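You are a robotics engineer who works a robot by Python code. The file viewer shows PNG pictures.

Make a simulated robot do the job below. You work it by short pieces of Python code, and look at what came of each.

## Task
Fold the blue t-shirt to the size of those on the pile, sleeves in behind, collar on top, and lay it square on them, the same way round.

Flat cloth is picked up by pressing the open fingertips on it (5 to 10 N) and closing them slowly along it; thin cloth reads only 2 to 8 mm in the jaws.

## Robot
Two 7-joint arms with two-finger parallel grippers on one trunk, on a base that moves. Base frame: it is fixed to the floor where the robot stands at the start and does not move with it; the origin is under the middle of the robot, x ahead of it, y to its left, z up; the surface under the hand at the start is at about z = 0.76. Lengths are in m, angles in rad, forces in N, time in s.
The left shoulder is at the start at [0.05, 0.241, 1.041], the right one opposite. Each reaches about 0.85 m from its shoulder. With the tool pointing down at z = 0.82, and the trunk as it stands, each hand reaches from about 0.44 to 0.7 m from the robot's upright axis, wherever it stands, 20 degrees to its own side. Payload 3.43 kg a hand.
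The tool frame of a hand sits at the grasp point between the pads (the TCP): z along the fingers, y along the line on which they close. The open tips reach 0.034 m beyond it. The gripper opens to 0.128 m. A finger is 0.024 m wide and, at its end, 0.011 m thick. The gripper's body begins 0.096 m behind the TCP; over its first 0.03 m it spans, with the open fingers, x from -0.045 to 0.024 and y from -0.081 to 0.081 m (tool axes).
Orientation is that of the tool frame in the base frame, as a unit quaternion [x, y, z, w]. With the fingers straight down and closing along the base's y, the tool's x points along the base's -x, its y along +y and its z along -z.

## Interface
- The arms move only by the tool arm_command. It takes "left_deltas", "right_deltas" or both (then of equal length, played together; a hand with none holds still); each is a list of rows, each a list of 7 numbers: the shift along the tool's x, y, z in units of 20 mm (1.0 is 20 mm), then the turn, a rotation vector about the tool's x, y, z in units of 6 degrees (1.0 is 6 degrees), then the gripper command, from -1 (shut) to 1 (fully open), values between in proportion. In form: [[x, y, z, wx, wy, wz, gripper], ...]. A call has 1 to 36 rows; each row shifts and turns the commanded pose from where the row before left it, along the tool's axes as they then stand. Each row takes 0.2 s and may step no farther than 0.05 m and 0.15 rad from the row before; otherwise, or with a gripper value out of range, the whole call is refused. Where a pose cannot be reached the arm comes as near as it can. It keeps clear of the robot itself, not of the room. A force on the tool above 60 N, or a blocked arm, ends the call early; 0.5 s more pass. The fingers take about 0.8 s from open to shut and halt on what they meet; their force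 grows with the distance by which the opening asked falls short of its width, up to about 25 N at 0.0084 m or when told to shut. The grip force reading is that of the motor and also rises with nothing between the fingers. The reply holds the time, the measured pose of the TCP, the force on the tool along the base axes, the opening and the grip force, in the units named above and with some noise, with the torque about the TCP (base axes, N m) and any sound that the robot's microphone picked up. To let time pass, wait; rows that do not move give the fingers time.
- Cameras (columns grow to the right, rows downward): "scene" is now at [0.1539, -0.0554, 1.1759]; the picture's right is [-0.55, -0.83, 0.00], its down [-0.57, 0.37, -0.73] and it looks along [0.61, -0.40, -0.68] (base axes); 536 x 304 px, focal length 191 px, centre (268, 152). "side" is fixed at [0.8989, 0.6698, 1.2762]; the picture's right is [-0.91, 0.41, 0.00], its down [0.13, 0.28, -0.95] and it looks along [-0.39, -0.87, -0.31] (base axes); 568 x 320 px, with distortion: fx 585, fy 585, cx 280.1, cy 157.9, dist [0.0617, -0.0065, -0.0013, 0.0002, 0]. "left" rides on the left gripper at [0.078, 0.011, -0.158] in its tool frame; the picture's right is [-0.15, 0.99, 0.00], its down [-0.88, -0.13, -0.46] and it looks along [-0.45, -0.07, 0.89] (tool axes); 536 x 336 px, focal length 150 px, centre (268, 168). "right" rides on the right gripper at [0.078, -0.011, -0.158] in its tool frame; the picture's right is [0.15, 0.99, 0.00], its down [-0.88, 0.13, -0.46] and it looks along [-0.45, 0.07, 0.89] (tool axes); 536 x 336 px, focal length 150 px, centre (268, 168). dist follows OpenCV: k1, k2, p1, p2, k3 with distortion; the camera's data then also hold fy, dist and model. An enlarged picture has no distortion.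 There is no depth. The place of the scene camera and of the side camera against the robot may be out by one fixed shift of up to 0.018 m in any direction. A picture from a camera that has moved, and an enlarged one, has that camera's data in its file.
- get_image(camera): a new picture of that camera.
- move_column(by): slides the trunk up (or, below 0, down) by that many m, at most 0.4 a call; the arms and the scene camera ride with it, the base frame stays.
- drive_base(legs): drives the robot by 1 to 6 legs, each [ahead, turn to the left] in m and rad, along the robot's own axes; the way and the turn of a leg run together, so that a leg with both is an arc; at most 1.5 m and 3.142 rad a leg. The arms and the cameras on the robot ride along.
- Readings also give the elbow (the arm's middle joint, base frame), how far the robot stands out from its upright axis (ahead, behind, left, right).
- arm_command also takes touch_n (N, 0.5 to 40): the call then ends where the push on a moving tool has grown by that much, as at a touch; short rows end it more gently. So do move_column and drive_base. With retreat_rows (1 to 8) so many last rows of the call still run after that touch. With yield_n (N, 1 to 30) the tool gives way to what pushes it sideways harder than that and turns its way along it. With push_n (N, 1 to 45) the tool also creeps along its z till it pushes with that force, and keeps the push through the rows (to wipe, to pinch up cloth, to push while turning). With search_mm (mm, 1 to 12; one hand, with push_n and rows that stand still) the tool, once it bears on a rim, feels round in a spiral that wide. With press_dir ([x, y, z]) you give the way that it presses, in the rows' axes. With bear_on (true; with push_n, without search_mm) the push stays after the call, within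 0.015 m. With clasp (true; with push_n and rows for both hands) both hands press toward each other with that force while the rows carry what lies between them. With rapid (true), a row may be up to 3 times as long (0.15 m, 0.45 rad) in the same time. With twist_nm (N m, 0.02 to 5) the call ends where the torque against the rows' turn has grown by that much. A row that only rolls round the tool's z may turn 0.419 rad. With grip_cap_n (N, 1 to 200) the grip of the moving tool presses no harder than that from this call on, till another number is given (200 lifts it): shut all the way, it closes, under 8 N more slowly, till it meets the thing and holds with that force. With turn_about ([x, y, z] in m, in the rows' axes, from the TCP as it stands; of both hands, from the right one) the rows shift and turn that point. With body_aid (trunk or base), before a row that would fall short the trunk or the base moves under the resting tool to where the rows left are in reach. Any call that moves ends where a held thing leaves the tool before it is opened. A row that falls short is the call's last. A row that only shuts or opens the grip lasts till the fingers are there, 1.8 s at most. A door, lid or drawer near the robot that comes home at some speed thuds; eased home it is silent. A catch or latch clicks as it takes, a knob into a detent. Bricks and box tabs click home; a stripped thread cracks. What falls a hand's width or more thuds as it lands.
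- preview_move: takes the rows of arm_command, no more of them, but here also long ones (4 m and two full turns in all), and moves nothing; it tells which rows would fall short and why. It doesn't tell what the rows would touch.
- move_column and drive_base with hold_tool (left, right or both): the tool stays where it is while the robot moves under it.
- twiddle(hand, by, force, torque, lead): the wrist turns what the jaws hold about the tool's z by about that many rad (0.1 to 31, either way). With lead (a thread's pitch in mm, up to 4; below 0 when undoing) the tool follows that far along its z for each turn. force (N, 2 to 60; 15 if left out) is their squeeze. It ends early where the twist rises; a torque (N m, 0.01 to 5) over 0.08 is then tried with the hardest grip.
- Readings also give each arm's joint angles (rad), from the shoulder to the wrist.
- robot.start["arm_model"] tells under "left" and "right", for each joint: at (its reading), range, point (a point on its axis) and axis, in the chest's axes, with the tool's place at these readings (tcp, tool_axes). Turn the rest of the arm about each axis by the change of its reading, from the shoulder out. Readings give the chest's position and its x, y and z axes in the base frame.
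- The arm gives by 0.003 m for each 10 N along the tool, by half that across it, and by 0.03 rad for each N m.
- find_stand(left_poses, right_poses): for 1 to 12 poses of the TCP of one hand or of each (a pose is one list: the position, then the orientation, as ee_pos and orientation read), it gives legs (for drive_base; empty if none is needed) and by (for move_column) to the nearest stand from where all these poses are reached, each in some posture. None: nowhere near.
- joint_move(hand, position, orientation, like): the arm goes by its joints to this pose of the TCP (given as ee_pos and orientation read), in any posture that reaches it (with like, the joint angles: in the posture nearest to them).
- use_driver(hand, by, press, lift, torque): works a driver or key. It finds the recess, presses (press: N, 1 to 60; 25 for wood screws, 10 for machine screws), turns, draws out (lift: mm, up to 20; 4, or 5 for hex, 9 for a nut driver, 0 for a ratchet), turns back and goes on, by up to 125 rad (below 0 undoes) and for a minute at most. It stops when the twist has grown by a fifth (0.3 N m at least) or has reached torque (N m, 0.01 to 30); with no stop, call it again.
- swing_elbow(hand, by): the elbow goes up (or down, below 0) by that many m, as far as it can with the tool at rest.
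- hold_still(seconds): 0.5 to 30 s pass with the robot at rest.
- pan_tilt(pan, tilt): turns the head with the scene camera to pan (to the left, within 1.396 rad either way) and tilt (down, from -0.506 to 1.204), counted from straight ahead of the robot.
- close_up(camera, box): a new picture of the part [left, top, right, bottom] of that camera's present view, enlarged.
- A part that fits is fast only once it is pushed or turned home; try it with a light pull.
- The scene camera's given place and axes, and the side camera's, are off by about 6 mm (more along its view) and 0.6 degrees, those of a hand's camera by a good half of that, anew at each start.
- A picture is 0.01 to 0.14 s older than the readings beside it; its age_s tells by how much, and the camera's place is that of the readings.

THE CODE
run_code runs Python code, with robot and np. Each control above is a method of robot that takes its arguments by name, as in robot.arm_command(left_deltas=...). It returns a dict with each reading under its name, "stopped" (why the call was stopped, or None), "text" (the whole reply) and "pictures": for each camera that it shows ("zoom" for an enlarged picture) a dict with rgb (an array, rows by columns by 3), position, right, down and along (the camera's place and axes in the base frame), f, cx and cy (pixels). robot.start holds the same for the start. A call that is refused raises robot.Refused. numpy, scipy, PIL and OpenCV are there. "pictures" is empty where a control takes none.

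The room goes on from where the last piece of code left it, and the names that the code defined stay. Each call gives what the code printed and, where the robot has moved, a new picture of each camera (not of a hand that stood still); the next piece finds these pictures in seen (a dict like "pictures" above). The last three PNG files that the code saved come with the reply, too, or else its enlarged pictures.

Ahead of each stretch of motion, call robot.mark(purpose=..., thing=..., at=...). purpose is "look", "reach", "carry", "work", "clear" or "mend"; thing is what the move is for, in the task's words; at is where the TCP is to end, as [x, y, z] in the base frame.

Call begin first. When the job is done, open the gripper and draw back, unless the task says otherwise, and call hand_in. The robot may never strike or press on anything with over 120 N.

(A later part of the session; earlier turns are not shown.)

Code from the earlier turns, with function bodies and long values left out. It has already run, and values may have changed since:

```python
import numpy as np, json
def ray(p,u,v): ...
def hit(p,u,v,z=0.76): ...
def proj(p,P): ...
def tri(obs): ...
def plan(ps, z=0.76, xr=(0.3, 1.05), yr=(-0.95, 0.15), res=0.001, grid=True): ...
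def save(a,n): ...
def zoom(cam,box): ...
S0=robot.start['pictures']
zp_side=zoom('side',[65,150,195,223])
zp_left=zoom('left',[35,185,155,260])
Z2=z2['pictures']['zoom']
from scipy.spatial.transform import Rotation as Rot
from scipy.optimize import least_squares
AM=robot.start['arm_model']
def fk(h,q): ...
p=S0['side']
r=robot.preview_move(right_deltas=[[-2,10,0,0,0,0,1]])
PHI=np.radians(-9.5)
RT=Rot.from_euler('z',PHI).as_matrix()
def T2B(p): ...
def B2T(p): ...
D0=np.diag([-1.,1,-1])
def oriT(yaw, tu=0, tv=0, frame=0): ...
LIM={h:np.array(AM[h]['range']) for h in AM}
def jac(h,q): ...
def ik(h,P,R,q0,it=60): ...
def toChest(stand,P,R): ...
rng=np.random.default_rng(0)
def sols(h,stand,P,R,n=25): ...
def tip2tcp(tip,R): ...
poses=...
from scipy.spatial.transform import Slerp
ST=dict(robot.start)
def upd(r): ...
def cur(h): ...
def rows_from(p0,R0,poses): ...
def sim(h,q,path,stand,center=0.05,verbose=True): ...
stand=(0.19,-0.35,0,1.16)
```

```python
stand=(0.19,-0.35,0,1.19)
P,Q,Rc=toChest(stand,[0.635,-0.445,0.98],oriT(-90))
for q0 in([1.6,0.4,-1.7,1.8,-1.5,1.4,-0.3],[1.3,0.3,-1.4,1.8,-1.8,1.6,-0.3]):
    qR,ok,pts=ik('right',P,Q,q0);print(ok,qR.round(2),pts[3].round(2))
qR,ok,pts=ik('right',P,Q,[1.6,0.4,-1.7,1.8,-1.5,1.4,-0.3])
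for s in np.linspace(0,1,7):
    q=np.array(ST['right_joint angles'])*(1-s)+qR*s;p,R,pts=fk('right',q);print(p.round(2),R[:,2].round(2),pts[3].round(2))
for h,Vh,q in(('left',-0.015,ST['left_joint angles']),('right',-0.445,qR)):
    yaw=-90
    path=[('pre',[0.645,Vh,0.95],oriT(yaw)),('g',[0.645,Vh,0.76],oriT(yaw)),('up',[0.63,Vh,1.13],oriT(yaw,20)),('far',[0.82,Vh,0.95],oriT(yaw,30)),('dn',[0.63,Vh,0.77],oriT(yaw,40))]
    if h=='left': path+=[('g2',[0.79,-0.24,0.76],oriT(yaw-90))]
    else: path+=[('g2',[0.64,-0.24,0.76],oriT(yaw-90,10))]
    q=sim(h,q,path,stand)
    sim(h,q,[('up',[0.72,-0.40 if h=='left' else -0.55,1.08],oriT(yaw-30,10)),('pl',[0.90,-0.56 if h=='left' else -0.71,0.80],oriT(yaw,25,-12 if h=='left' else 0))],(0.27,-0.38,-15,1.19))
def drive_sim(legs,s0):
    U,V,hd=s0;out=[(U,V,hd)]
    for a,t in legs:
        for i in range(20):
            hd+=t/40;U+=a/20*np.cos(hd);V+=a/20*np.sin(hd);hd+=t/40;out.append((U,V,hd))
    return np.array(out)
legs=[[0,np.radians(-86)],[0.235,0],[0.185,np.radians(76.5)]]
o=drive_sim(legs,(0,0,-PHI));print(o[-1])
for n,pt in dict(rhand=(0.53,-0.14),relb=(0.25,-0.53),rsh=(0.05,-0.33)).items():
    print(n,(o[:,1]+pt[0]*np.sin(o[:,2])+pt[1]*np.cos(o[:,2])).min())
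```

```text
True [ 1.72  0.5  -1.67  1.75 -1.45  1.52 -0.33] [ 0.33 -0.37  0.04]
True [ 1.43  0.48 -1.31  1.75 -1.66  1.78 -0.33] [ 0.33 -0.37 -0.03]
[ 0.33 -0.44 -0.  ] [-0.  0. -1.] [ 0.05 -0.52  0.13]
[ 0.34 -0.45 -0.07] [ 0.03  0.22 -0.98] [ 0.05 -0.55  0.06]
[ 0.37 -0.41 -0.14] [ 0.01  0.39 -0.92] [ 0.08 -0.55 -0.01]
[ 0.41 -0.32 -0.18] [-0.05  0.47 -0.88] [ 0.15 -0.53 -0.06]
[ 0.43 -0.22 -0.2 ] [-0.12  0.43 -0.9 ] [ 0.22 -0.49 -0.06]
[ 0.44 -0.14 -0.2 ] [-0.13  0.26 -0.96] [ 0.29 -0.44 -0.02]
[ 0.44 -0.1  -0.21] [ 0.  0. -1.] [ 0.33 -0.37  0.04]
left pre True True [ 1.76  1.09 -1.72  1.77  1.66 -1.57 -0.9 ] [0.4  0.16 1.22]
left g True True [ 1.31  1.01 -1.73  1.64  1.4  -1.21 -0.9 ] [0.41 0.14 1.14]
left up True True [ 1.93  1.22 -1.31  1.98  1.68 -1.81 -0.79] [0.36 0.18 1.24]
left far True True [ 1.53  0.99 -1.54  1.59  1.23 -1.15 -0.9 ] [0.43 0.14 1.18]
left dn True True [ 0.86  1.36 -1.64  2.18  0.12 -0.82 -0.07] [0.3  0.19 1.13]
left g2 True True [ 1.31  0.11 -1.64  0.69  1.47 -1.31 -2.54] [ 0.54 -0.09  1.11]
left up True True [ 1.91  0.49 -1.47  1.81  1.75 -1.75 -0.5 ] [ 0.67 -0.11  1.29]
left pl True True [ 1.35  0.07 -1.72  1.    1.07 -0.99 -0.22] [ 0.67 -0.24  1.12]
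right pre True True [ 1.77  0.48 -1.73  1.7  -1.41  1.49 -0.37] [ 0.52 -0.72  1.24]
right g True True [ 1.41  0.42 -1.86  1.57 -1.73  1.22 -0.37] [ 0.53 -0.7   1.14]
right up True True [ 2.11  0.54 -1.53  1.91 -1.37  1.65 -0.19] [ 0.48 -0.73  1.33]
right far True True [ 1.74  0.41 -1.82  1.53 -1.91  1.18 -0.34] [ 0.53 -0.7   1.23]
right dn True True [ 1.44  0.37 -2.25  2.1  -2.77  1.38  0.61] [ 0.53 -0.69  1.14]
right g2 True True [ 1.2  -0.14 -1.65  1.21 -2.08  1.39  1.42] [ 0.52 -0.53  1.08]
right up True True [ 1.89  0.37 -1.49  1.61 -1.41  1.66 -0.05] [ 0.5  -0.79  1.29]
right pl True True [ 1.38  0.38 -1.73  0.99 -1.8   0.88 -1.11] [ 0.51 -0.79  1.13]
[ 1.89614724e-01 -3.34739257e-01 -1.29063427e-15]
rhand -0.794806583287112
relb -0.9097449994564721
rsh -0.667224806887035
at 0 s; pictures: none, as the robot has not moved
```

```python
def G(w): return float(np.clip(w/0.064-1,-1,1))
def seg(p0,R0,p1,R1,g0,g1,n,ease=True):
    sl=Slerp([0,1],Rot.from_matrix([R0,R1]));out=[]
    for i in range(1,n+1):
        s=i/n
        if ease: s=0.5*s+0.5*(3*s*s-2*s**3)
        out.append((np.asarray(p0)+(np.asarray(p1)-p0)*s,sl(min(1,s)).as_matrix(),g0+(g1-g0)*s))
    return out
def show(r):
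    print('stopped',r.get('stopped'))
    for h in('left','right'):
        p,R=cur(h);tip=B2T(p+0.034*R[:,2])
        print(h,'tipT',tip.round(4),'z',B2T(R[:,2]).round(2),'F',ST[h+'_wrist_force'],'gap',ST[h+'_finger_gap'],ST[h+'_finger_force'],'q',ST[h+'_joint angles'],'elbT',B2T(ST[h+'_elbow']).round(3))
    print('base',ST['robot x, y, heading'],'chest',ST['chest position'],'out',ST['stands out'],'t',ST['time'])
for q0 in([2.0,0.1,-2.2,1.75,-1.2,1.0,-0.3],):
    qR,ok,pts=ik('right',np.array([0.435,-0.105,-0.21]),oriT(-90),q0);print(ok,qR.round(2),pts[3].round(2))
robot.mark(purpose='reach',thing='blue t-shirt',at=T2B([0.645,-0.02,0.80]).tolist())
r=upd(robot.move_column(by=0.15))
p,R=cur('left')
rows=rows_from(p,R,seg(p,R,[0.44,0.32,0.98],oriT(-90),1,G(0.06),16))
print(robot.preview_move(left_deltas=rows)['text'])
r=upd(robot.arm_command(left_deltas=rows));show(r)
robot.mark(purpose='reach',thing='blue t-shirt',at=T2B([0.645,-0.445,0.80]).tolist())
r=upd(robot.joint_move(hand='right',position=[0.435,-0.105,0.98],orientation=Rot.from_matrix(oriT(-90)).as_quat().tolist(),like=qR.tolist()));show(r);print(r['text'])
```

```text
True [ 2.14  0.39 -2.2   1.81 -1.1   1.12 -0.44] [ 0.3  -0.35  0.15]
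every row is in reach
stopped None
left tipT [0.3805 0.3882 0.9471] z [ 0.  0. -1.] F [0.2, 0.5, 0.0] gap 0.0597 0.1 q [1.772, 1.101, -1.738, 1.857, 1.658, -1.557, -0.826] elbT [0.118 0.536 1.219]
right tipT [ 0.3952 -0.3811  1.1534] z [ 0.  0. -1.] F [-0.8, 0.7, 0.6] gap 0.1281 0.0 q [0.108, 1.991, 0.326, 1.789, -1.042, 1.871, -2.794] elbT [ 0.139 -0.505  1.325]
base [-0.0013, 0.0022, 0.005] chest [0.0, -0.0001, 1.1911] out [0.5, 0.28, 0.57, 0.59] t 6.1
stopped None
left tipT [0.3805 0.3882 0.9471] z [ 0.  0. -1.] F [-0.8, 0.5, 0.5] gap 0.0597 0.0 q [1.772, 1.101, -1.737, 1.857, 1.658, -1.559, -0.822] elbT [0.118 0.536 1.219]
right tipT [ 0.4463 -0.0322  0.9462] z [ 0.  0. -1.] F [-1.0, 0.8, -0.2] gap 0.1281 0.1 q [2.117, 0.414, -2.168, 1.812, -1.134, 1.145, -0.417] elbT [ 0.358 -0.295  1.332]
base [-0.0013, 0.0022, 0.005] chest [-0.0001, -0.0, 1.1906] out [0.52, 0.28, 0.57, 0.42] t 10.9
time: 10.9
left_ee_pos: [0.4393, 0.3199, 0.9811]
left_orientation: [0.707, 0.707, 0.002, -0.001]
left_wrist_force: [-0.8, 0.5, 0.5]
left_ft_torque: [-0.17, 0.05, 0.08]
left_finger_gap: 0.0597
left_finger_force: 0.0
left_joint angles: [1.772, 1.101, -1.737, 1.857, 1.658, -1.559, -0.822]
left_elbow: [0.205, 0.509, 1.219]
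right_ee_pos: [0.4348, -0.1054, 0.9802]
right_orientation: [0.708, 0.706, 0.001, 0.001]
right_wrist_force: [-1.0, 0.8, -0.2]
right_ft_torque: [-0.08, -0.1, 0.04]
right_finger_gap: 0.1281
right_finger_force: 0.1
right_joint angles: [2.117, 0.414, -2.168, 1.812, -1.134, 1.145, -0.417]
right_elbow: [0.304, -0.35, 1.332]
trunk travel left (down, up): [-0.362, 0.039]
robot x, y, heading: [-0.0013, 0.0022, 0.005]
stands out: [0.52, 0.28, 0.57, 0.42]
chest position: [-0.0001, -0.0, 1.1906]
chest axes: [[1.0, 0.0, 0.0001], [0.0, 1.0, 0.0], [-0.0001, 0.0, 1.0]]
head pan, tilt: [-0.585, 0.747]
at 11 s; pictures: scene, right, left, side
```

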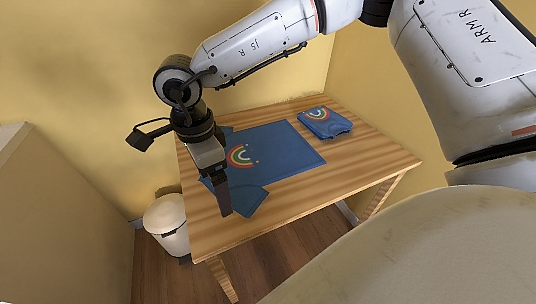

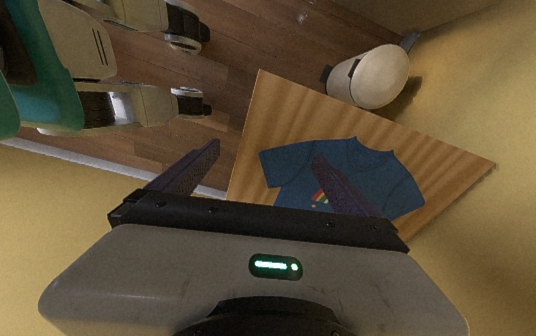

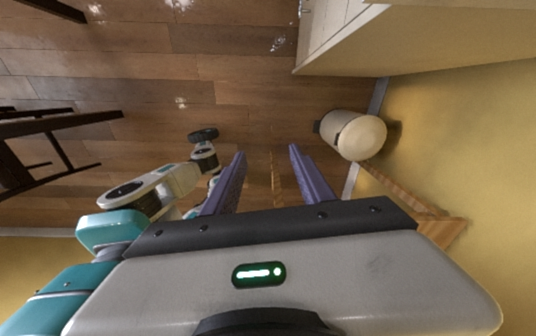

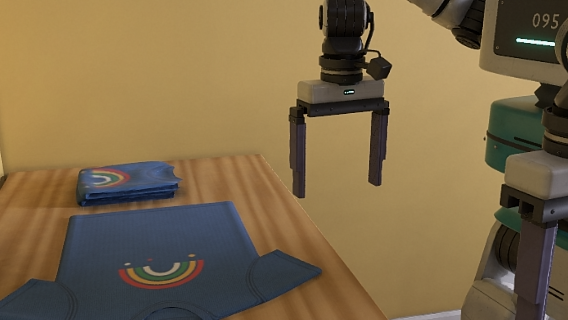

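```python
S1=dict(seen)
for uv in[(122,114),(85,20),(100,165),(295,72)]: print(B2T(hit(S1['left'],*uv,z=0)).round(2))
A_pile=zoom('scene',[280,95,370,146])
A_side=zoom('side',[270,100,420,205])
A_r=zoom('right',[240,125,440,250])
p,R=cur('right')
for sy in(-1,1):
  for sx in(-1,1):
    print(sy,sx,proj(A_side,p+R@[sx*0.012,sy*0.064,0.034])[0].round(1),proj(A_side,p+R@[sx*0.012,sy*0.075,0.034])[0].round(1))
```

```text
[-0.67  0.3   0.  ]
[-0.67  0.81  0.  ]
[-1.03 -0.11  0.  ]
[0.55 0.58 0.  ]
-1 -1 [366.6 224.6] [383.3 221.9]
-1 1 [390.7 237.9] [407.6 235.2]
1 -1 [161. 257.] [142.3 260. ]
1 1 [181.7 271.8] [162.6 274.9]
at 11 s; pictures: 031_zoom.png, 032_zoom.png, 033_zoom.png
```

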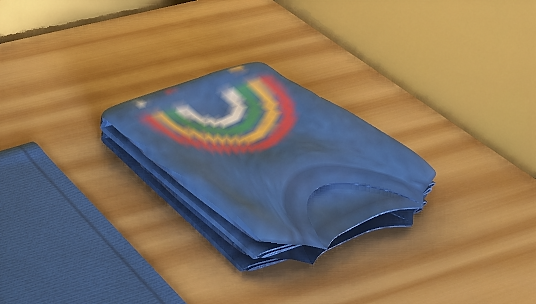

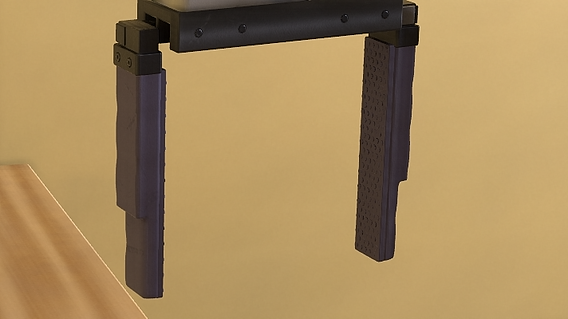

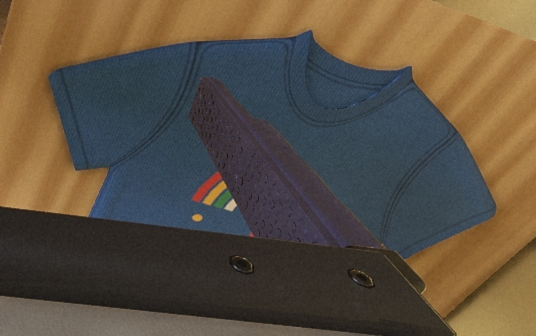

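```python
CAL=[(A_side,p+R@[-0.012,-0.064,0.034],355,249),(A_side,p+R@[0.012,-0.064,0.034],380,261),(A_side,p+R@[0.012,0.064,0.034],163,296),(A_side,p+R@[0.012,0.075,0.034],145,298)]
hd0=0.005-PHI
legs=[[0,-(np.radians(81)+hd0)],[0.195,0],[0.165*np.radians(81),np.radians(81)]]
o=drive_sim(legs,(0,0.002,hd0));print(o[-1])
robot.mark(purpose='reach',thing='blue t-shirt',at=T2B([0.645,-0.445,0.80]).tolist())
r=upd(robot.drive_base(legs=[[float(a),float(b)] for a,b in legs]));show(r)
r=upd(robot.pan_tilt(pan=0.0,tilt=0.95))
print(B2T(ST['robot x, y, heading'][:2]+[0]),np.degrees(ST['robot x, y, heading'][2]-PHI))
```

```text
[ 1.93507230e-01 -3.29816521e-01  1.12410081e-15]
stopped None
left tipT [ 0.6345 -0.0151  0.9472] z [ 0.  0. -1.] F [0.6, 0.8, 0.9] gap 0.0597 0.1 q [1.768, 1.103, -1.733, 1.859, 1.656, -1.56, -0.824] elbT [0.401 0.175 1.218]
right tipT [ 0.6288 -0.4403  0.946 ] z [-0. -0. -1.] F [0.1, 0.9, 0.9] gap 0.1281 0.0 q [2.112, 0.412, -2.164, 1.806, -1.131, 1.152, -0.421] elbT [ 0.499 -0.685  1.331]
base [0.1379, -0.3601, -0.169] chest [0.1366, -0.3617, 1.1906] out [0.52, 0.28, 0.57, 0.42] t 19.9
[ 0.19554106 -0.33238488  0.        ] -0.18298673771091253
at 21 s; pictures: scene, right, left, side
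```

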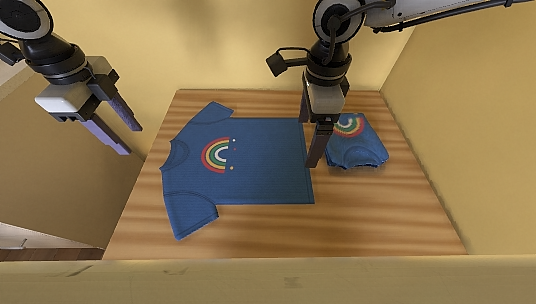

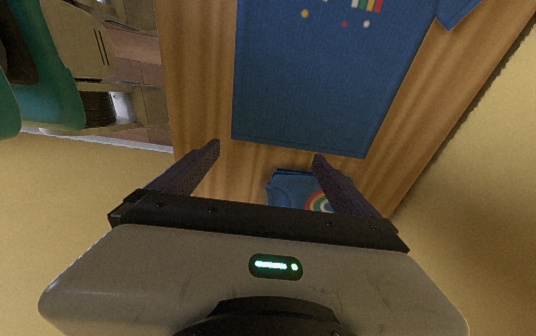

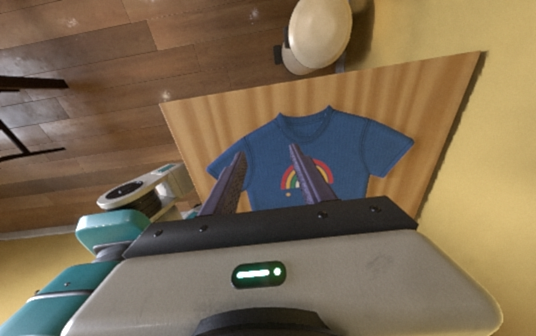

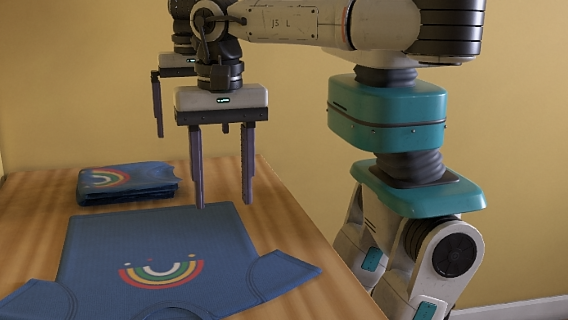

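```python
S2=dict(seen)
def toT(p):
    q=dict(p)
    for k in('position','right','down','along'): q[k]=B2T(p[k])
    return q
def tiles(cam,box,w=130):
    base=robot.get_image(camera=cam)['pictures'][cam];H,W=base['rgb'].shape[:2];h=w*H/W
    out=[base]
    xs=np.linspace(box[0],box[2]-w,max(1,int(np.ceil((box[2]-box[0])/w))));ys=np.linspace(box[1],box[3]-h,max(1,int(np.ceil((box[3]-box[1])/h))))
    for x in xs:
        for y in ys: out.append(zoom(cam,[int(x),int(y),int(x+w),int(y+h)]))
    return out
def planT(ps,z=0.76,ur=(0.38,1.1),vr=(-0.88,0.1),res=0.001,grid=True):
    if isinstance(ps,dict): ps=[ps]
    return plan([toT(p) for p in ps],z=z,xr=ur,yr=vr,res=res,grid=grid)
T2s=tiles('scene',[150,90,400,245]);T2l=tiles('left',[195,90,425,215]);T2r=tiles('right',[215,0,470,220])
save(planT(T2s),'a.png');save(planT(T2l),'b.png');save(planT(T2r),'c.png')
```

```text
at 21 s; pictures: a.png, b.png, c.png
```

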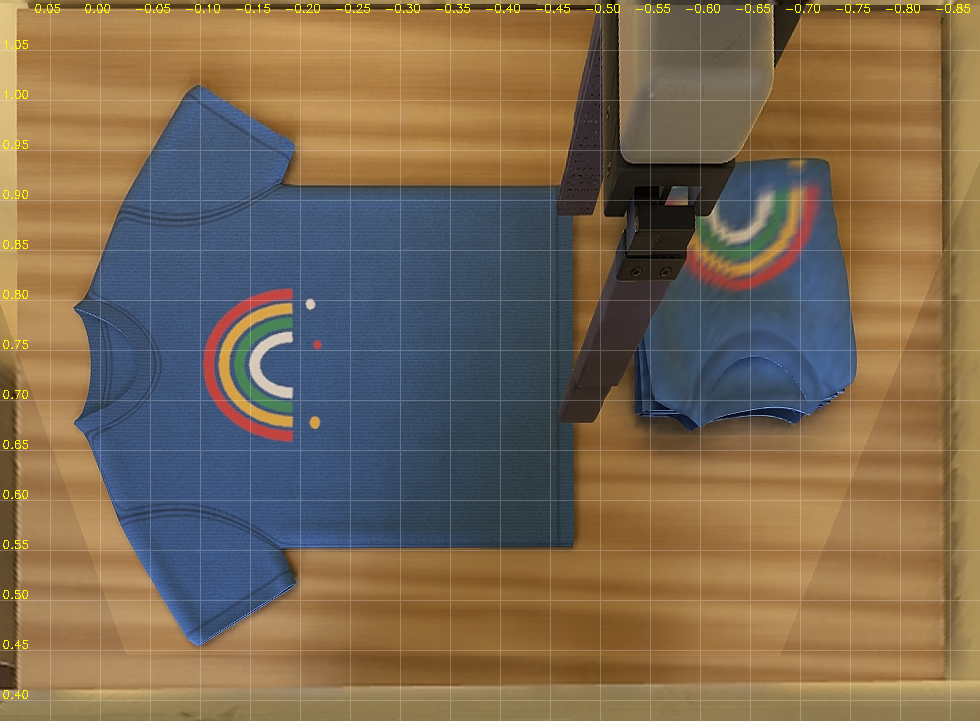

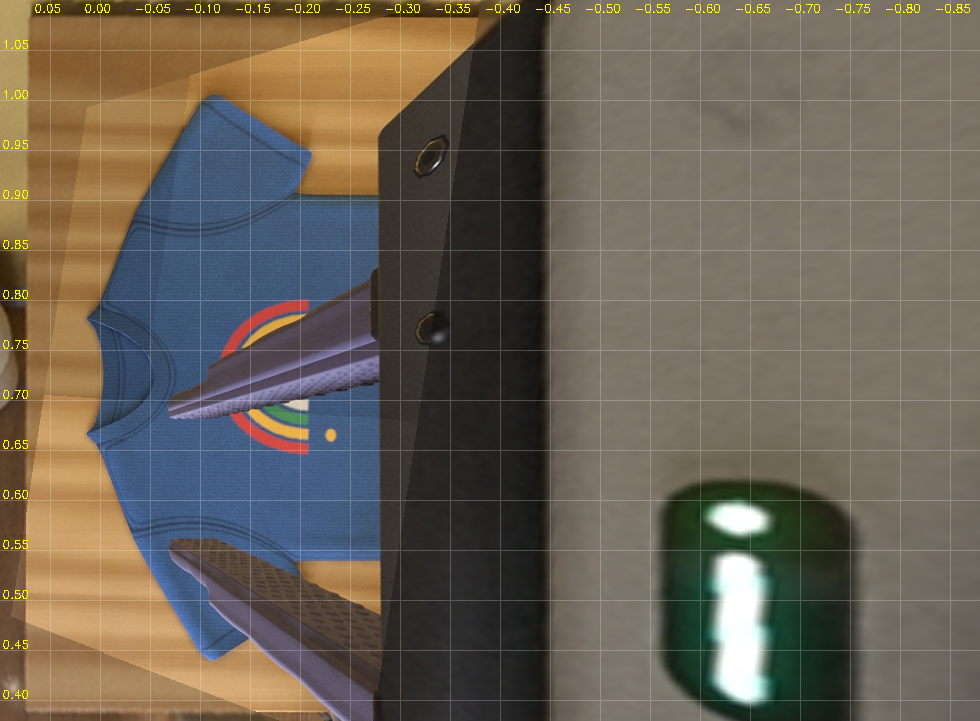

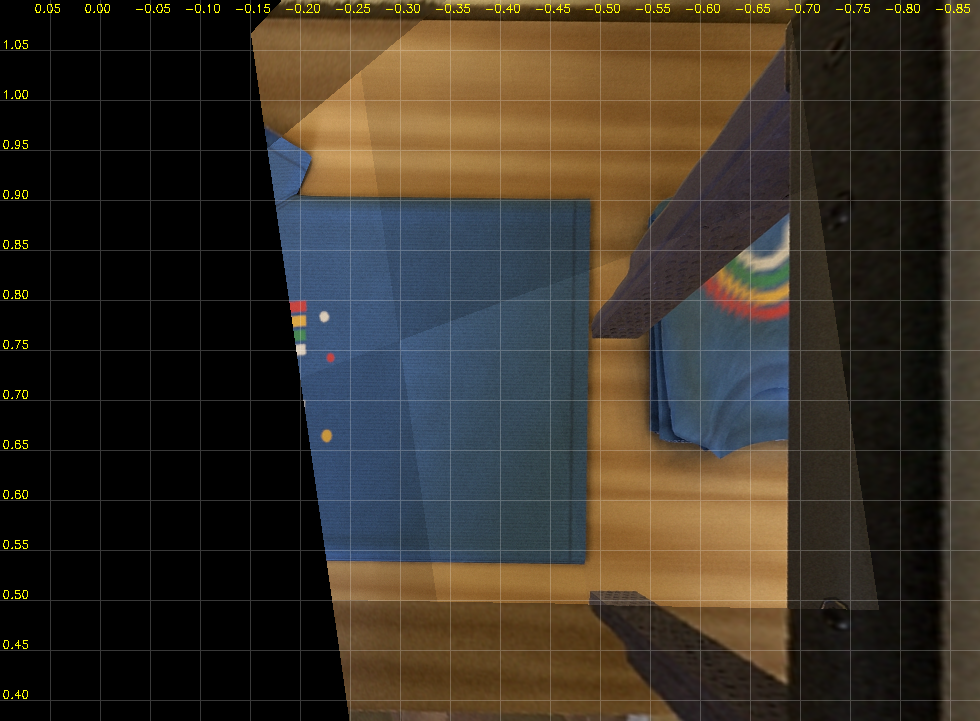

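```python
def tipT(h):
    p,R=cur(h);return B2T(p+0.034*R[:,2]),RT.T@R
def toRows(h,poses):
    # poses: (tip in table frame, R in table frame, g)
    p,R=cur(h)
    return rows_from(p,R,[(T2B(tip2tcp(t,Q)),RT@Q,g) for t,Q,g in poses])
GR={'left':G(0.06),'right':1.0}
def go(L=None,Rr=None,check=True,**kw):
    a={}
    if L is not None: a['left_deltas']=toRows('left',L)
    if Rr is not None: a['right_deltas']=toRows('right',Rr)
    if check:
        t=robot.preview_move(**a)['text']
        if 'every row is in reach' not in t or 'short' in t:
            print('PREVIEW',t);return None
    r=upd(robot.arm_command(**a,**kw))
    if L is not None: GR['left']=L[-1][2]
    if Rr is not None: GR['right']=Rr[-1][2]
    show(r);return r
def to(h,tip,Q,g,n,ease=True):
    t,R=tipT(h);return seg(t,R,np.array(tip,float),Q,GR[h],GR[h] if g is None else g,n,ease)
def tcpB(tip,Q): return T2B(tip2tcp(tip,Q)).tolist()
gL=np.array([0.624,-0.036,0.76]);gR=np.array([0.619,-0.468,0.76]);Q0=oriT(-90)
robot.mark(purpose='reach',thing='blue t-shirt',at=tcpB(gR,Q0))
r=go(to('left',gL+[0,0,0.016],Q0,G(0.06),9),to('right',gR+[0,0,0.016],Q0,G(0.06),9))
zl=zoom('left',[188,100,348,200]);zr=zoom('right',[188,100,348,200])
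save(np.hstack([planT(zl,z=0.763,ur=(0.54,0.72),vr=(-0.1,0.05),res=0.0004),planT(zr,z=0.763,ur=(0.54,0.72),vr=(-0.53,-0.38),res=0.0004)]),'a.png')
```

```text
stopped None
left tipT [ 0.6237 -0.0364  0.7759] z [ 0.  0. -1.] F [-0.3, 1.0, -0.9] gap 0.0597 0.0 q [1.463, 1.002, -1.901, 1.81, 1.401, -1.18, -0.719] elbT [0.427 0.158 1.164]
right tipT [ 0.6189 -0.4682  0.7756] z [-0. -0. -1.] F [0.6, 0.6, 2.1] gap 0.0597 0.1 q [1.695, 0.461, -2.21, 1.773, -1.573, 0.983, -0.291] elbT [ 0.528 -0.699  1.213]
base [0.138, -0.3602, -0.169] chest [0.137, -0.3618, 1.1901] out [0.49, 0.28, 0.56, 0.44] t 23.4
at 23 s; pictures: scene, right, left, side, a.png
```

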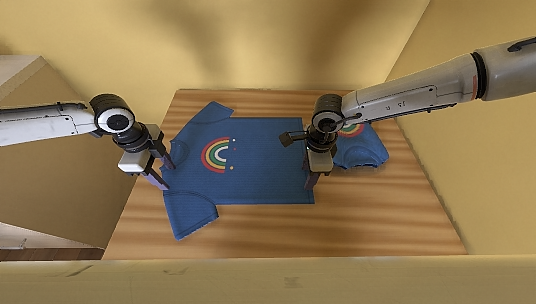

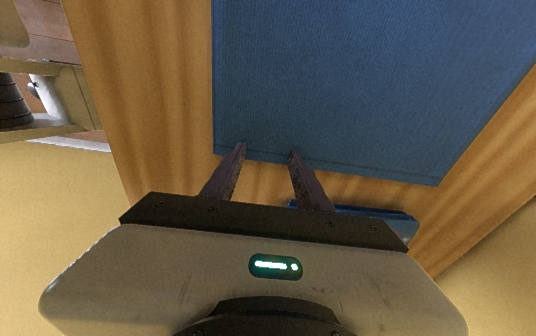

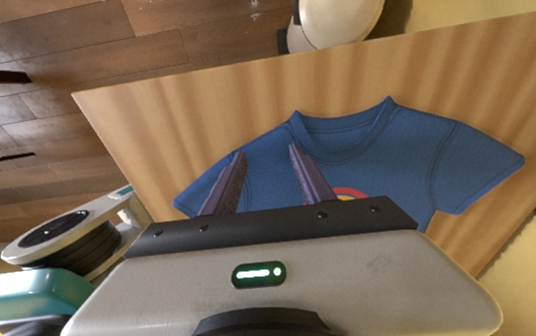

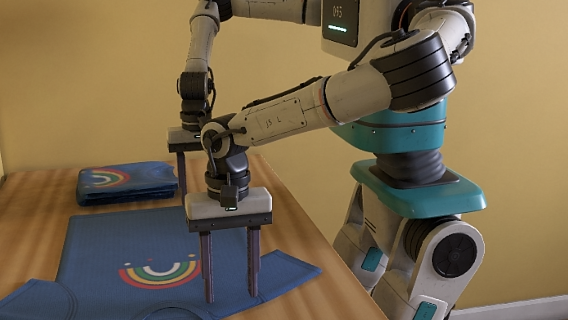

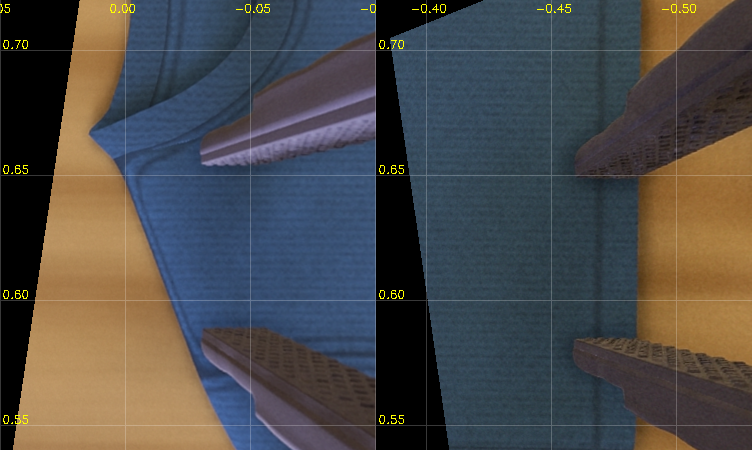

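```python
S3=dict(seen);S3z=zoom('side',[160,225,320,315]);S3pose={h:cur(h) for h in('left','right')};S3l=zl;S3r=zr
robot.mark(purpose='work',thing='blue t-shirt',at=tcpB(gR,Q0))
g0=G(0.06)
rows=[[0,0,0.3,0,0,0,g0],[0,0,0.15,0,0,0,g0]]+[[0,0,0,0,0,0,g0]]*4
r=upd(robot.arm_command(left_deltas=rows,right_deltas=rows,push_n=7));show(r);print(r['text'][:600])
```

```text
stopped None
left tipT [ 0.6238 -0.0361  0.7619] z [ 0.  0. -1.] F [-0.9, 2.2, 7.4] gap 0.0597 0.4 q [1.429, 0.988, -1.904, 1.784, 1.382, -1.152, -0.721] elbT [0.429 0.155 1.157]
right tipT [ 0.619  -0.4685  0.7646] z [-0. -0. -1.] F [-0.4, 1.1, 2.9] gap 0.0597 0.1 q [1.67, 0.452, -2.218, 1.754, -1.588, 0.965, -0.291] elbT [ 0.529 -0.697  1.206]
base [0.138, -0.3601, -0.169] chest [0.1362, -0.3617, 1.1901] out [0.49, 0.28, 0.56, 0.43] t 25.0
time: 25.0
left_ee_pos: [0.6092, -0.1387, 0.7959]
left_orientation: [0.764, 0.645, 0.002, 0.0]
left_wrist_force: [-0.9, 2.2, 7.4]
left_mean force: [-0.83, 2.12, 7.59]
left_ft_torque: [-0.16, 0.1, 0.1]
left_finger_gap: 0.0597
left_finger_force: 0.4
left_joint angles: [1.429, 0.988, -1.904, 1.784, 1.382, -1.152, -0.721]
left_elbow: [0.449, 0.082, 1.157]
right_ee_pos: [0.5333, -0.5642, 0.7986]
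right_orientation: [0.764, 0.645, -0.002, 0.0]
right_wrist_force: [-0.4, 1.1, 2.9]
right_mean force: [-0.27, 0.42, 2.29]
right_ft_torque: [-0.02, 0.07, -0.02]
right_finger_gap: 0.0597
right_finger_force: 0.
at 25 s; pictures: scene, right, left, side, 061_zoom.png
```

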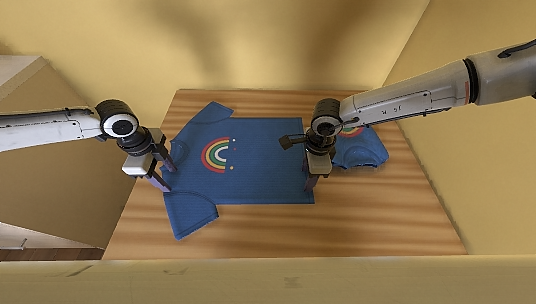

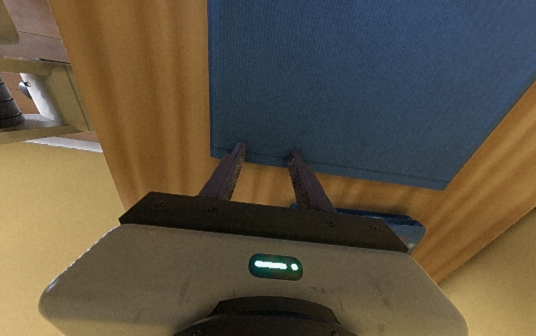

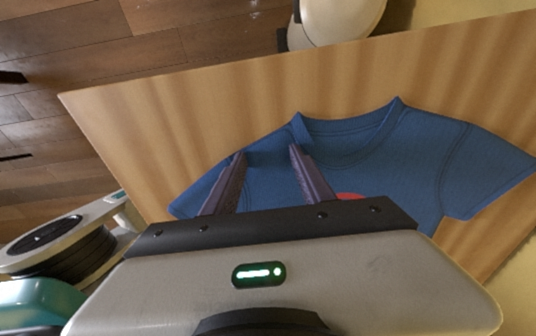

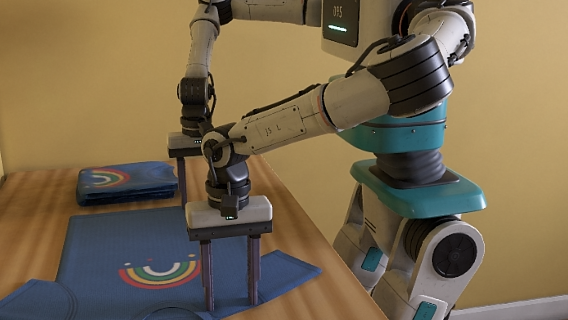

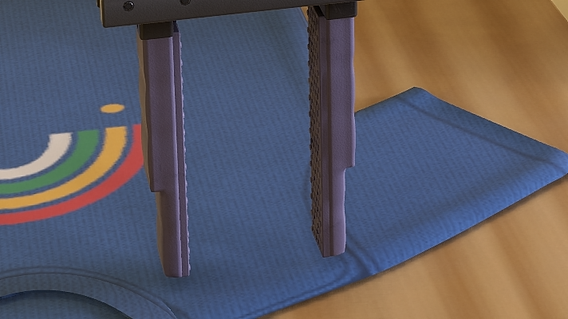

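```python
r=upd(robot.arm_command(right_deltas=[[0,0,0.1,0,0,0,g0]]+[[0,0,0,0,0,0,g0]]*4,push_n=7.5));show(r)
print(ST.get('left_mean force'),ST.get('right_mean force'))
if ST['right_wrist_force'][2]>5 and ST['left_wrist_force'][2]>4.5:
    rows=[[0,0,0,0,0,0,float(g)] for g in np.linspace(g0,-1,13)[1:]]+[[0,0,0,0,0,0,-1]]*2
    r=upd(robot.arm_command(left_deltas=rows,right_deltas=rows,push_n=7));show(r)
    GR['left']=GR['right']=-1
zl=zoom('left',[188,100,348,200]);zr=zoom('right',[188,100,348,200]);zs=zoom('side',[120,160,340,320])
```

```text
stopped None
left tipT [ 0.6237 -0.0362  0.7619] z [ 0.  0. -1.] F [-0.6, 2.2, 7.4] gap 0.06 0.1 q [1.429, 0.986, -1.904, 1.784, 1.382, -1.15, -0.721] elbT [0.429 0.155 1.157]
right tipT [ 0.6189 -0.4684  0.7628] z [ 0. -0. -1.] F [-0.9, -0.3, 7.2] gap 0.0597 0.0 q [1.665, 0.45, -2.218, 1.752, -1.593, 0.963, -0.288] elbT [ 0.53  -0.696  1.205]
base [0.138, -0.3601, -0.169] chest [0.1359, -0.3616, 1.1902] out [0.49, 0.28, 0.56, 0.43] t 26.2
[-0.59, 2.06, 6.84] [-1.01, 0.07, 6.9]
stopped None
left tipT [ 0.6253 -0.0369  0.7619] z [ 0. -0. -1.] F [-0.8, 0.4, 8.4] gap 0.0061 3.3 q [1.422, 0.986, -1.894, 1.778, 1.384, -1.152, -0.73] elbT [0.429 0.155 1.156]
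right tipT [ 0.6197 -0.4675  0.7629] z [ 0. -0. -1.] F [0.0, -1.2, 6.4] gap 0.0065 3.6 q [1.663, 0.45, -2.215, 1.749, -1.593, 0.965, -0.293] elbT [ 0.53  -0.696  1.204]
base [0.138, -0.3601, -0.169] chest [0.136, -0.3617, 1.1901] out [0.5, 0.28, 0.56, 0.43] t 38.5
at 39 s; pictures: scene, right, left, side, 066_zoom.png, 067_zoom.png, 068_zoom.png
```

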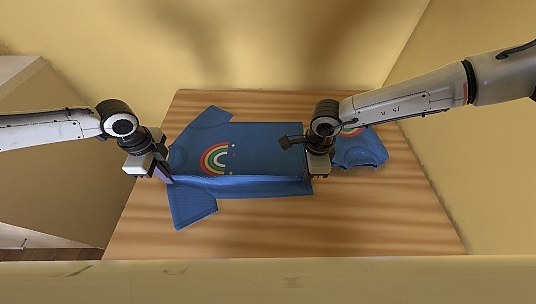

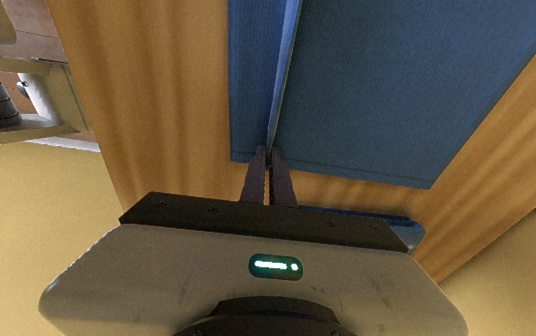

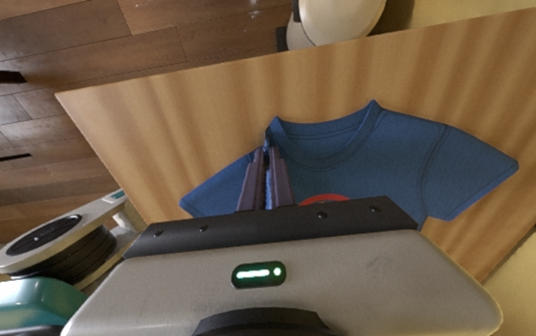

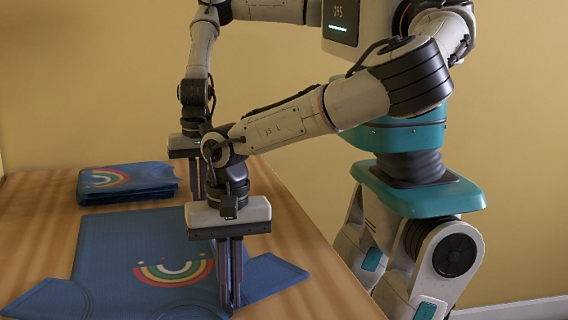

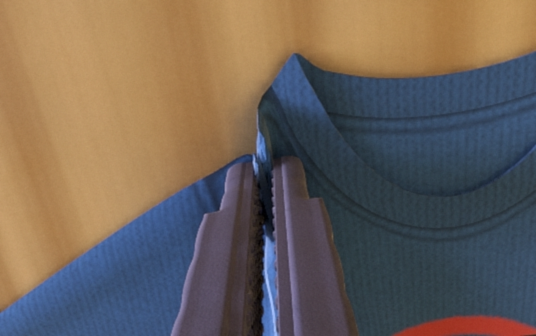

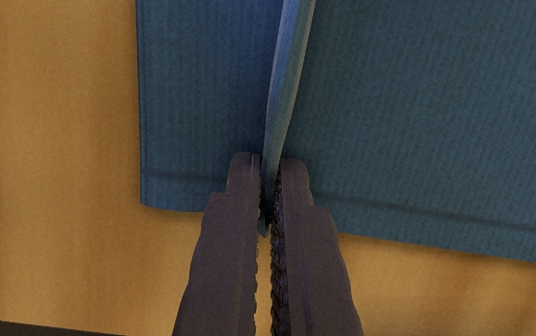

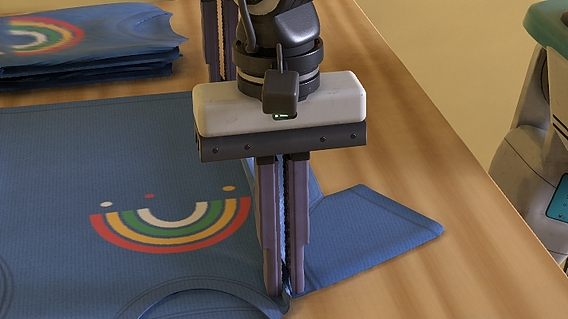

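```python
VL,VR=-0.036,-0.469
def both(U,z,tu,n,g=None,ease=True,dU=0.0,**kw):
    return go(to('left',[U+dU,VL,z],oriT(-90,tu),g,n,ease),to('right',[U,VR,z],oriT(-90,tu),g,n,ease),**kw)
robot.mark(purpose='work',thing='blue t-shirt',at=tcpB([0.62,VR,1.13],oriT(-90,20)))
r=both(0.622,0.87,4,10,dU=0.003)
zr=zoom('right',[138,30,398,200]);zs=zoom('side',[60,130,360,320])
```

```text
stopped None
left tipT [ 0.6241 -0.0352  0.8665] z [ 0.06 -0.   -1.  ] F [-0.3, -0.6, -1.0] gap 0.0057 3.0 q [1.592, 1.112, -1.778, 1.967, 1.459, -1.354, -0.698] elbT [0.401 0.176 1.19 ]
right tipT [ 0.6215 -0.4695  0.8672] z [ 0.07  0.   -1.  ] F [-0.1, 1.0, -1.7] gap 0.0042 25.1 q [1.89, 0.55, -2.136, 1.937, -1.51, 1.093, -0.262] elbT [ 0.506 -0.723  1.267]
base [0.138, -0.3601, -0.169] chest [0.1369, -0.3615, 1.1914] out [0.49, 0.28, 0.58, 0.46] t 41.2
at 42 s; pictures: scene, right, left, side, 072_zoom.png, 073_zoom.png
```

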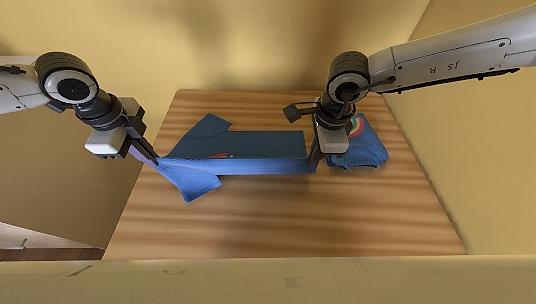

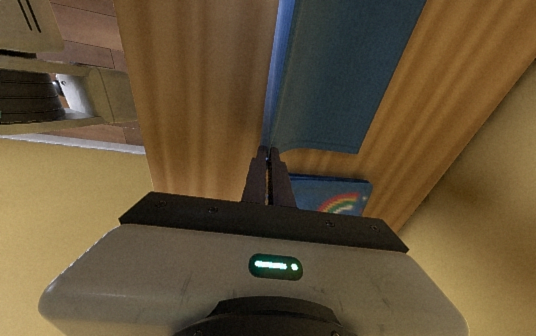

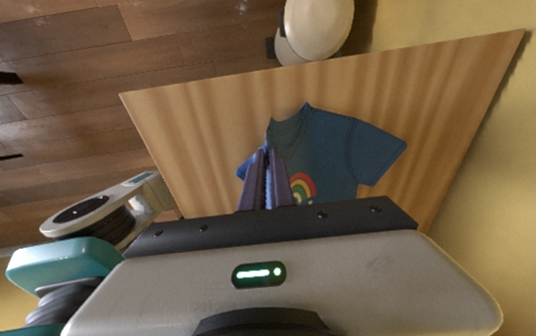

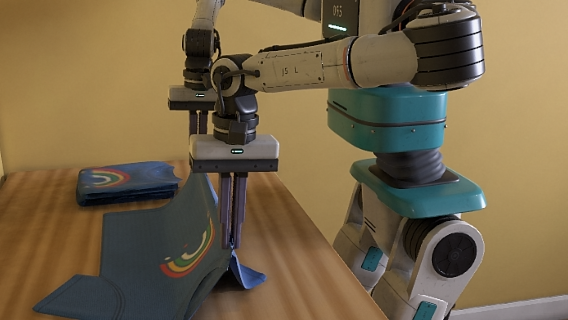

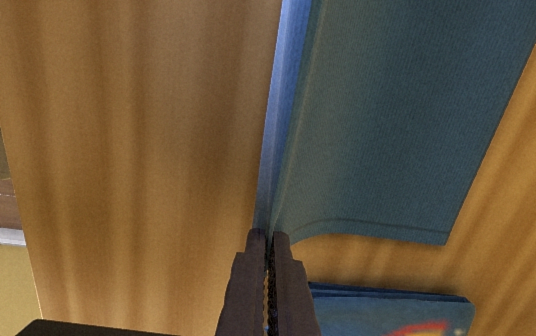

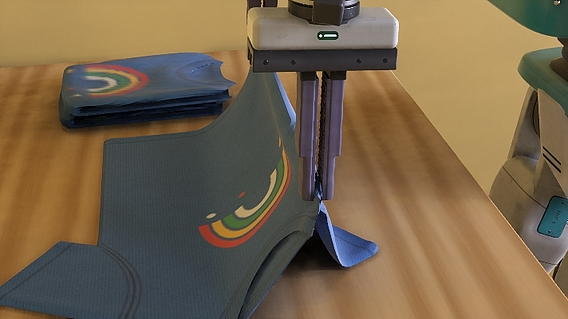

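```python
r=both(0.60,1.125,20,14,dU=0.002)
zs=zoom('side',[60,0,400,320])
```

```text
stopped None
left tipT [ 0.6005 -0.0373  1.1248] z [ 0.35  0.   -0.94] F [-0.2, -0.9, -1.2] gap 0.0057 2.9 q [2.077, 1.218, -1.442, 2.149, 1.766, -1.77, -0.614] elbT [0.354 0.191 1.255]
right tipT [ 0.5986 -0.469   1.125 ] z [ 0.34  0.   -0.94] F [-1.3, 0.0, -1.3] gap 0.0042 24.6 q [2.431, 0.681, -1.836, 2.098, -1.196, 1.435, -0.236] elbT [ 0.413 -0.755  1.38 ]
base [0.138, -0.3601, -0.169] chest [0.1371, -0.3616, 1.1913] out [0.42, 0.28, 0.59, 0.49] t 44.8
at 45 s; pictures: scene, right, left, side, 077_zoom.png
```

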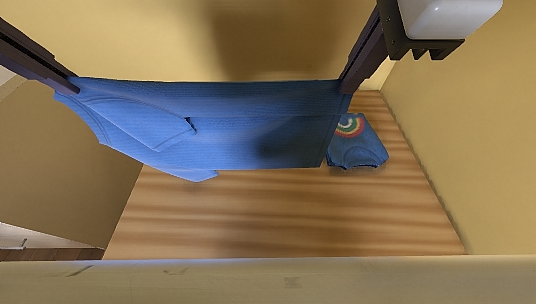

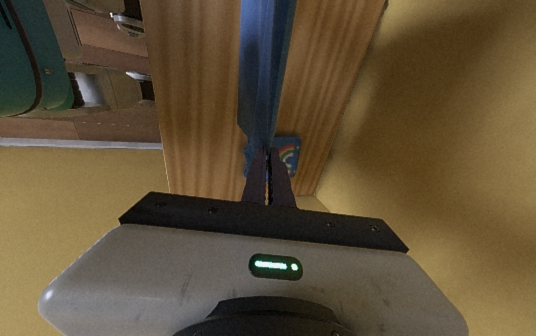

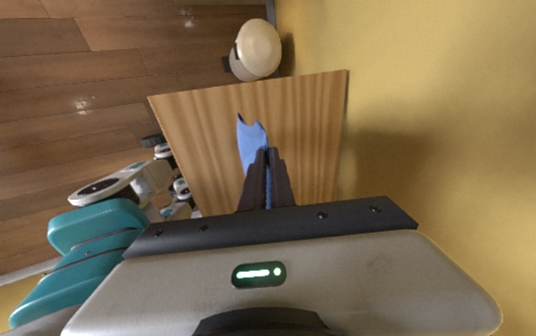

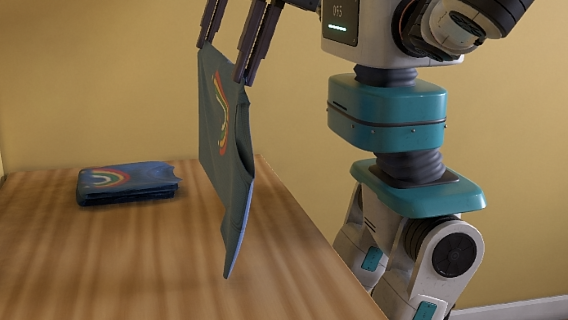

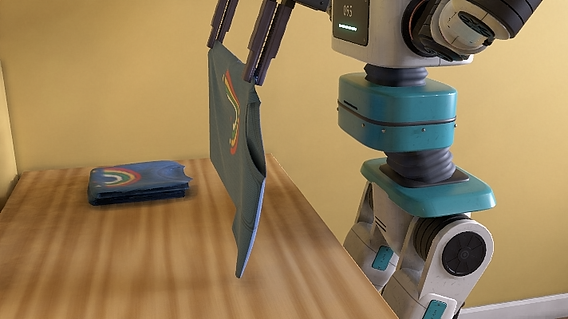

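```python
def corr(p,x):
    # x: rotvec in camera frame (3), shift in camera frame (3)
    M=np.stack([p['right'],p['down'],p['along']],1)
    M2=M@Rot.from_rotvec(x[:3]).as_matrix()
    q=dict(p);q['position']=p['position']+M@x[3:6];q['right'],q['down'],q['along']=M2.T
    return q
LM=dict(yel=(0.665,-0.228),white=(0.783,-0.223),red=(0.742,-0.230),hn=(0.538,-0.485),hf=(0.900,-0.488),sl=(0.504,-0.211),nf=(0.782,0.013),nn=(0.666,0.013),fl=(0.943,-0.211),ft=(1.004,-0.113),nt=(0.441,-0.111))
LB={k:T2B([*v,0.762]) for k,v in LM.items()}
pl,Rl=S3pose['left']
obs=list(CAL)+[(Z2,LB['white'],217,219),(Z2,LB['red'],256,212),(Z2,LB['yel'],327.5,205),(Z2,LB['sl'],476,194),(Z2,LB['hf'],118,137),(Z2,LB['hn'],397,110),
 (S3z,pl+Rl@[0.012,0.041,0.034],166,277),(S3z,pl+Rl@[0.012,0.030,0.034],188,276),(S3z,pl+Rl@[0.012,-0.030,0.034],323,257),(S3z,pl+Rl@[0.012,-0.041,0.034],345,254),(S3z,LB['yel'],112,108)]
def fit(obs,st=0.015):
    f=lambda x:np.r_[np.concatenate([(proj(corr(p,x),P)[0]-[u,v])/p['f']/0.0015 for p,P,u,v in obs]),x[:3]/0.01,x[3:]/st]
    s=least_squares(f,np.zeros(6));print(s.x.round(4),(s.fun[:-6]*1.5).round(1));return s.x
XS=fit(obs)
sc2=S2['scene']
pl2=dict(nf=(0.792,0.026),nn=(0.677,0.026),white=(0.796,-0.210),red=(0.755,-0.217),yel=(0.677,-0.215),fl=(0.953,-0.195),sl=(0.517,-0.196),hn=(0.554,-0.473),hf=(0.914,-0.473),ft=(1.015,-0.098),nt=(0.455,-0.098))
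obs2=[(sc2,LB[k],*proj(sc2,T2B([*v,0.76]))[0]) for k,v in pl2.items()]
XC=fit(obs2)
def cs(p): return corr(p,XS)
def cc(p): return corr(p,XC)
def hitT(p,u,v,z=None,V=None,U=None):
    q=toT(p);d=ray(q,u,v);o=q['position']
    t=(z-o[2])/d[2] if z is not None else ((V-o[1])/d[1] if V is not None else (U-o[0])/d[0])
    return (o+t*d).round(4)
print('sleeve tip',hitT(cs(zs),239,279,V=-0.115),hitT(cs(zs),239,279,V=-0.10))
print('hem low corner',hitT(cs(zs),210,158,V=-0.487))
print('neck far',hitT(cs(zs),266,175,V=0.012))
print('scene: sleeve', hitT(cc(seen['scene']),197,182,V=-0.113),hitT(cc(seen['scene']),219,175,V=-0.21),'hem',hitT(cc(seen['scene']),320,167,V=-0.487),'flap hem',hitT(cc(seen['scene']),345,115,V=-0.487))
X,e=tri([(cs(zs),239,279),(cc(seen['scene']),197,182)]);print(B2T(X),e)
for n,o in dict(white=[(cs(zp_side),97,160),(zp_left,376,273)],neckL=[(cs(zp_side),512,130),(zp_left,228,73)],neckR=[(cs(zp_side),476,74),(zp_left,101,82)],redapex=[(cs(zp_side),272,122),(zp_left,271,198)]).items():
    X,e=tri(o);print(n,B2T(X).round(4),np.round(e,4))
zpile=zoom('scene',[312,108,412,176]);zfl=zoom('scene',[40,60,260,190])
save(np.hstack([planT(cc(zpile),z=0.79,ur=(0.6,0.95),vr=(-0.8,-0.5),res=0.0006),planT(cs(zp_side),z=0.79,ur=(0.6,0.95),vr=(-0.8,-0.5),res=0.0006)]),'a.png');save(zpile['rgb'],'b.png');save(zfl['rgb'],'c.png')
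```

```text
[ 0.0104  0.0021 -0.0005  0.0072 -0.0016  0.015 ] [-0.6 -1.2 -1.  -0.2  1.3 -0.4  0.5  0.2  0.1  0.2 -0.  -0.3 -0.1 -0.8
 -3.2  0.1  0.8 -0.7  1.1  0.4  0.1  1.2  1.3  0.1 -0.6  0.7  0.2  0.7
  0.1 -0.3]
[ 0.006  -0.0012  0.0068  0.015   0.0143 -0.0097] [ 0.2 -0.7  0.3 -0.6 -1.8  0.4 -1.6  0.1 -1.  -1.8  1.8 -1.   3.4 -1.1
 -1.2  1.1 -0.1 -0.3  0.6  1.2 -0.6  2.2]
sleeve tip [ 0.6142 -0.115   0.7628] [ 0.6166 -0.1     0.7712]
hem low corner [ 0.6115 -0.487   0.8728]
neck far [0.5915 0.012  0.9963]
scene: sleeve [ 0.6268 -0.113   0.7376] [ 0.5996 -0.21    0.8322] hem [ 0.5986 -0.487   0.8726] flap hem [ 0.5861 -0.487   1.0697]
[ 0.61420649 -0.12185964  0.75955701] [np.float64(0.0012641502079577401), np.float64(0.001264150207957396)]
white [ 0.8657 -0.567   0.8016] [0.0013 0.0013]
neckL [ 0.6431 -0.5945  0.7906] [0.0029 0.0029]
neckR [ 0.6535 -0.6967  0.7921] [0.0023 0.0023]
redapex [ 0.7741 -0.6201  0.7975] [0.0018 0.0018]
at 46 s; pictures: a.png, b.png, c.png
```

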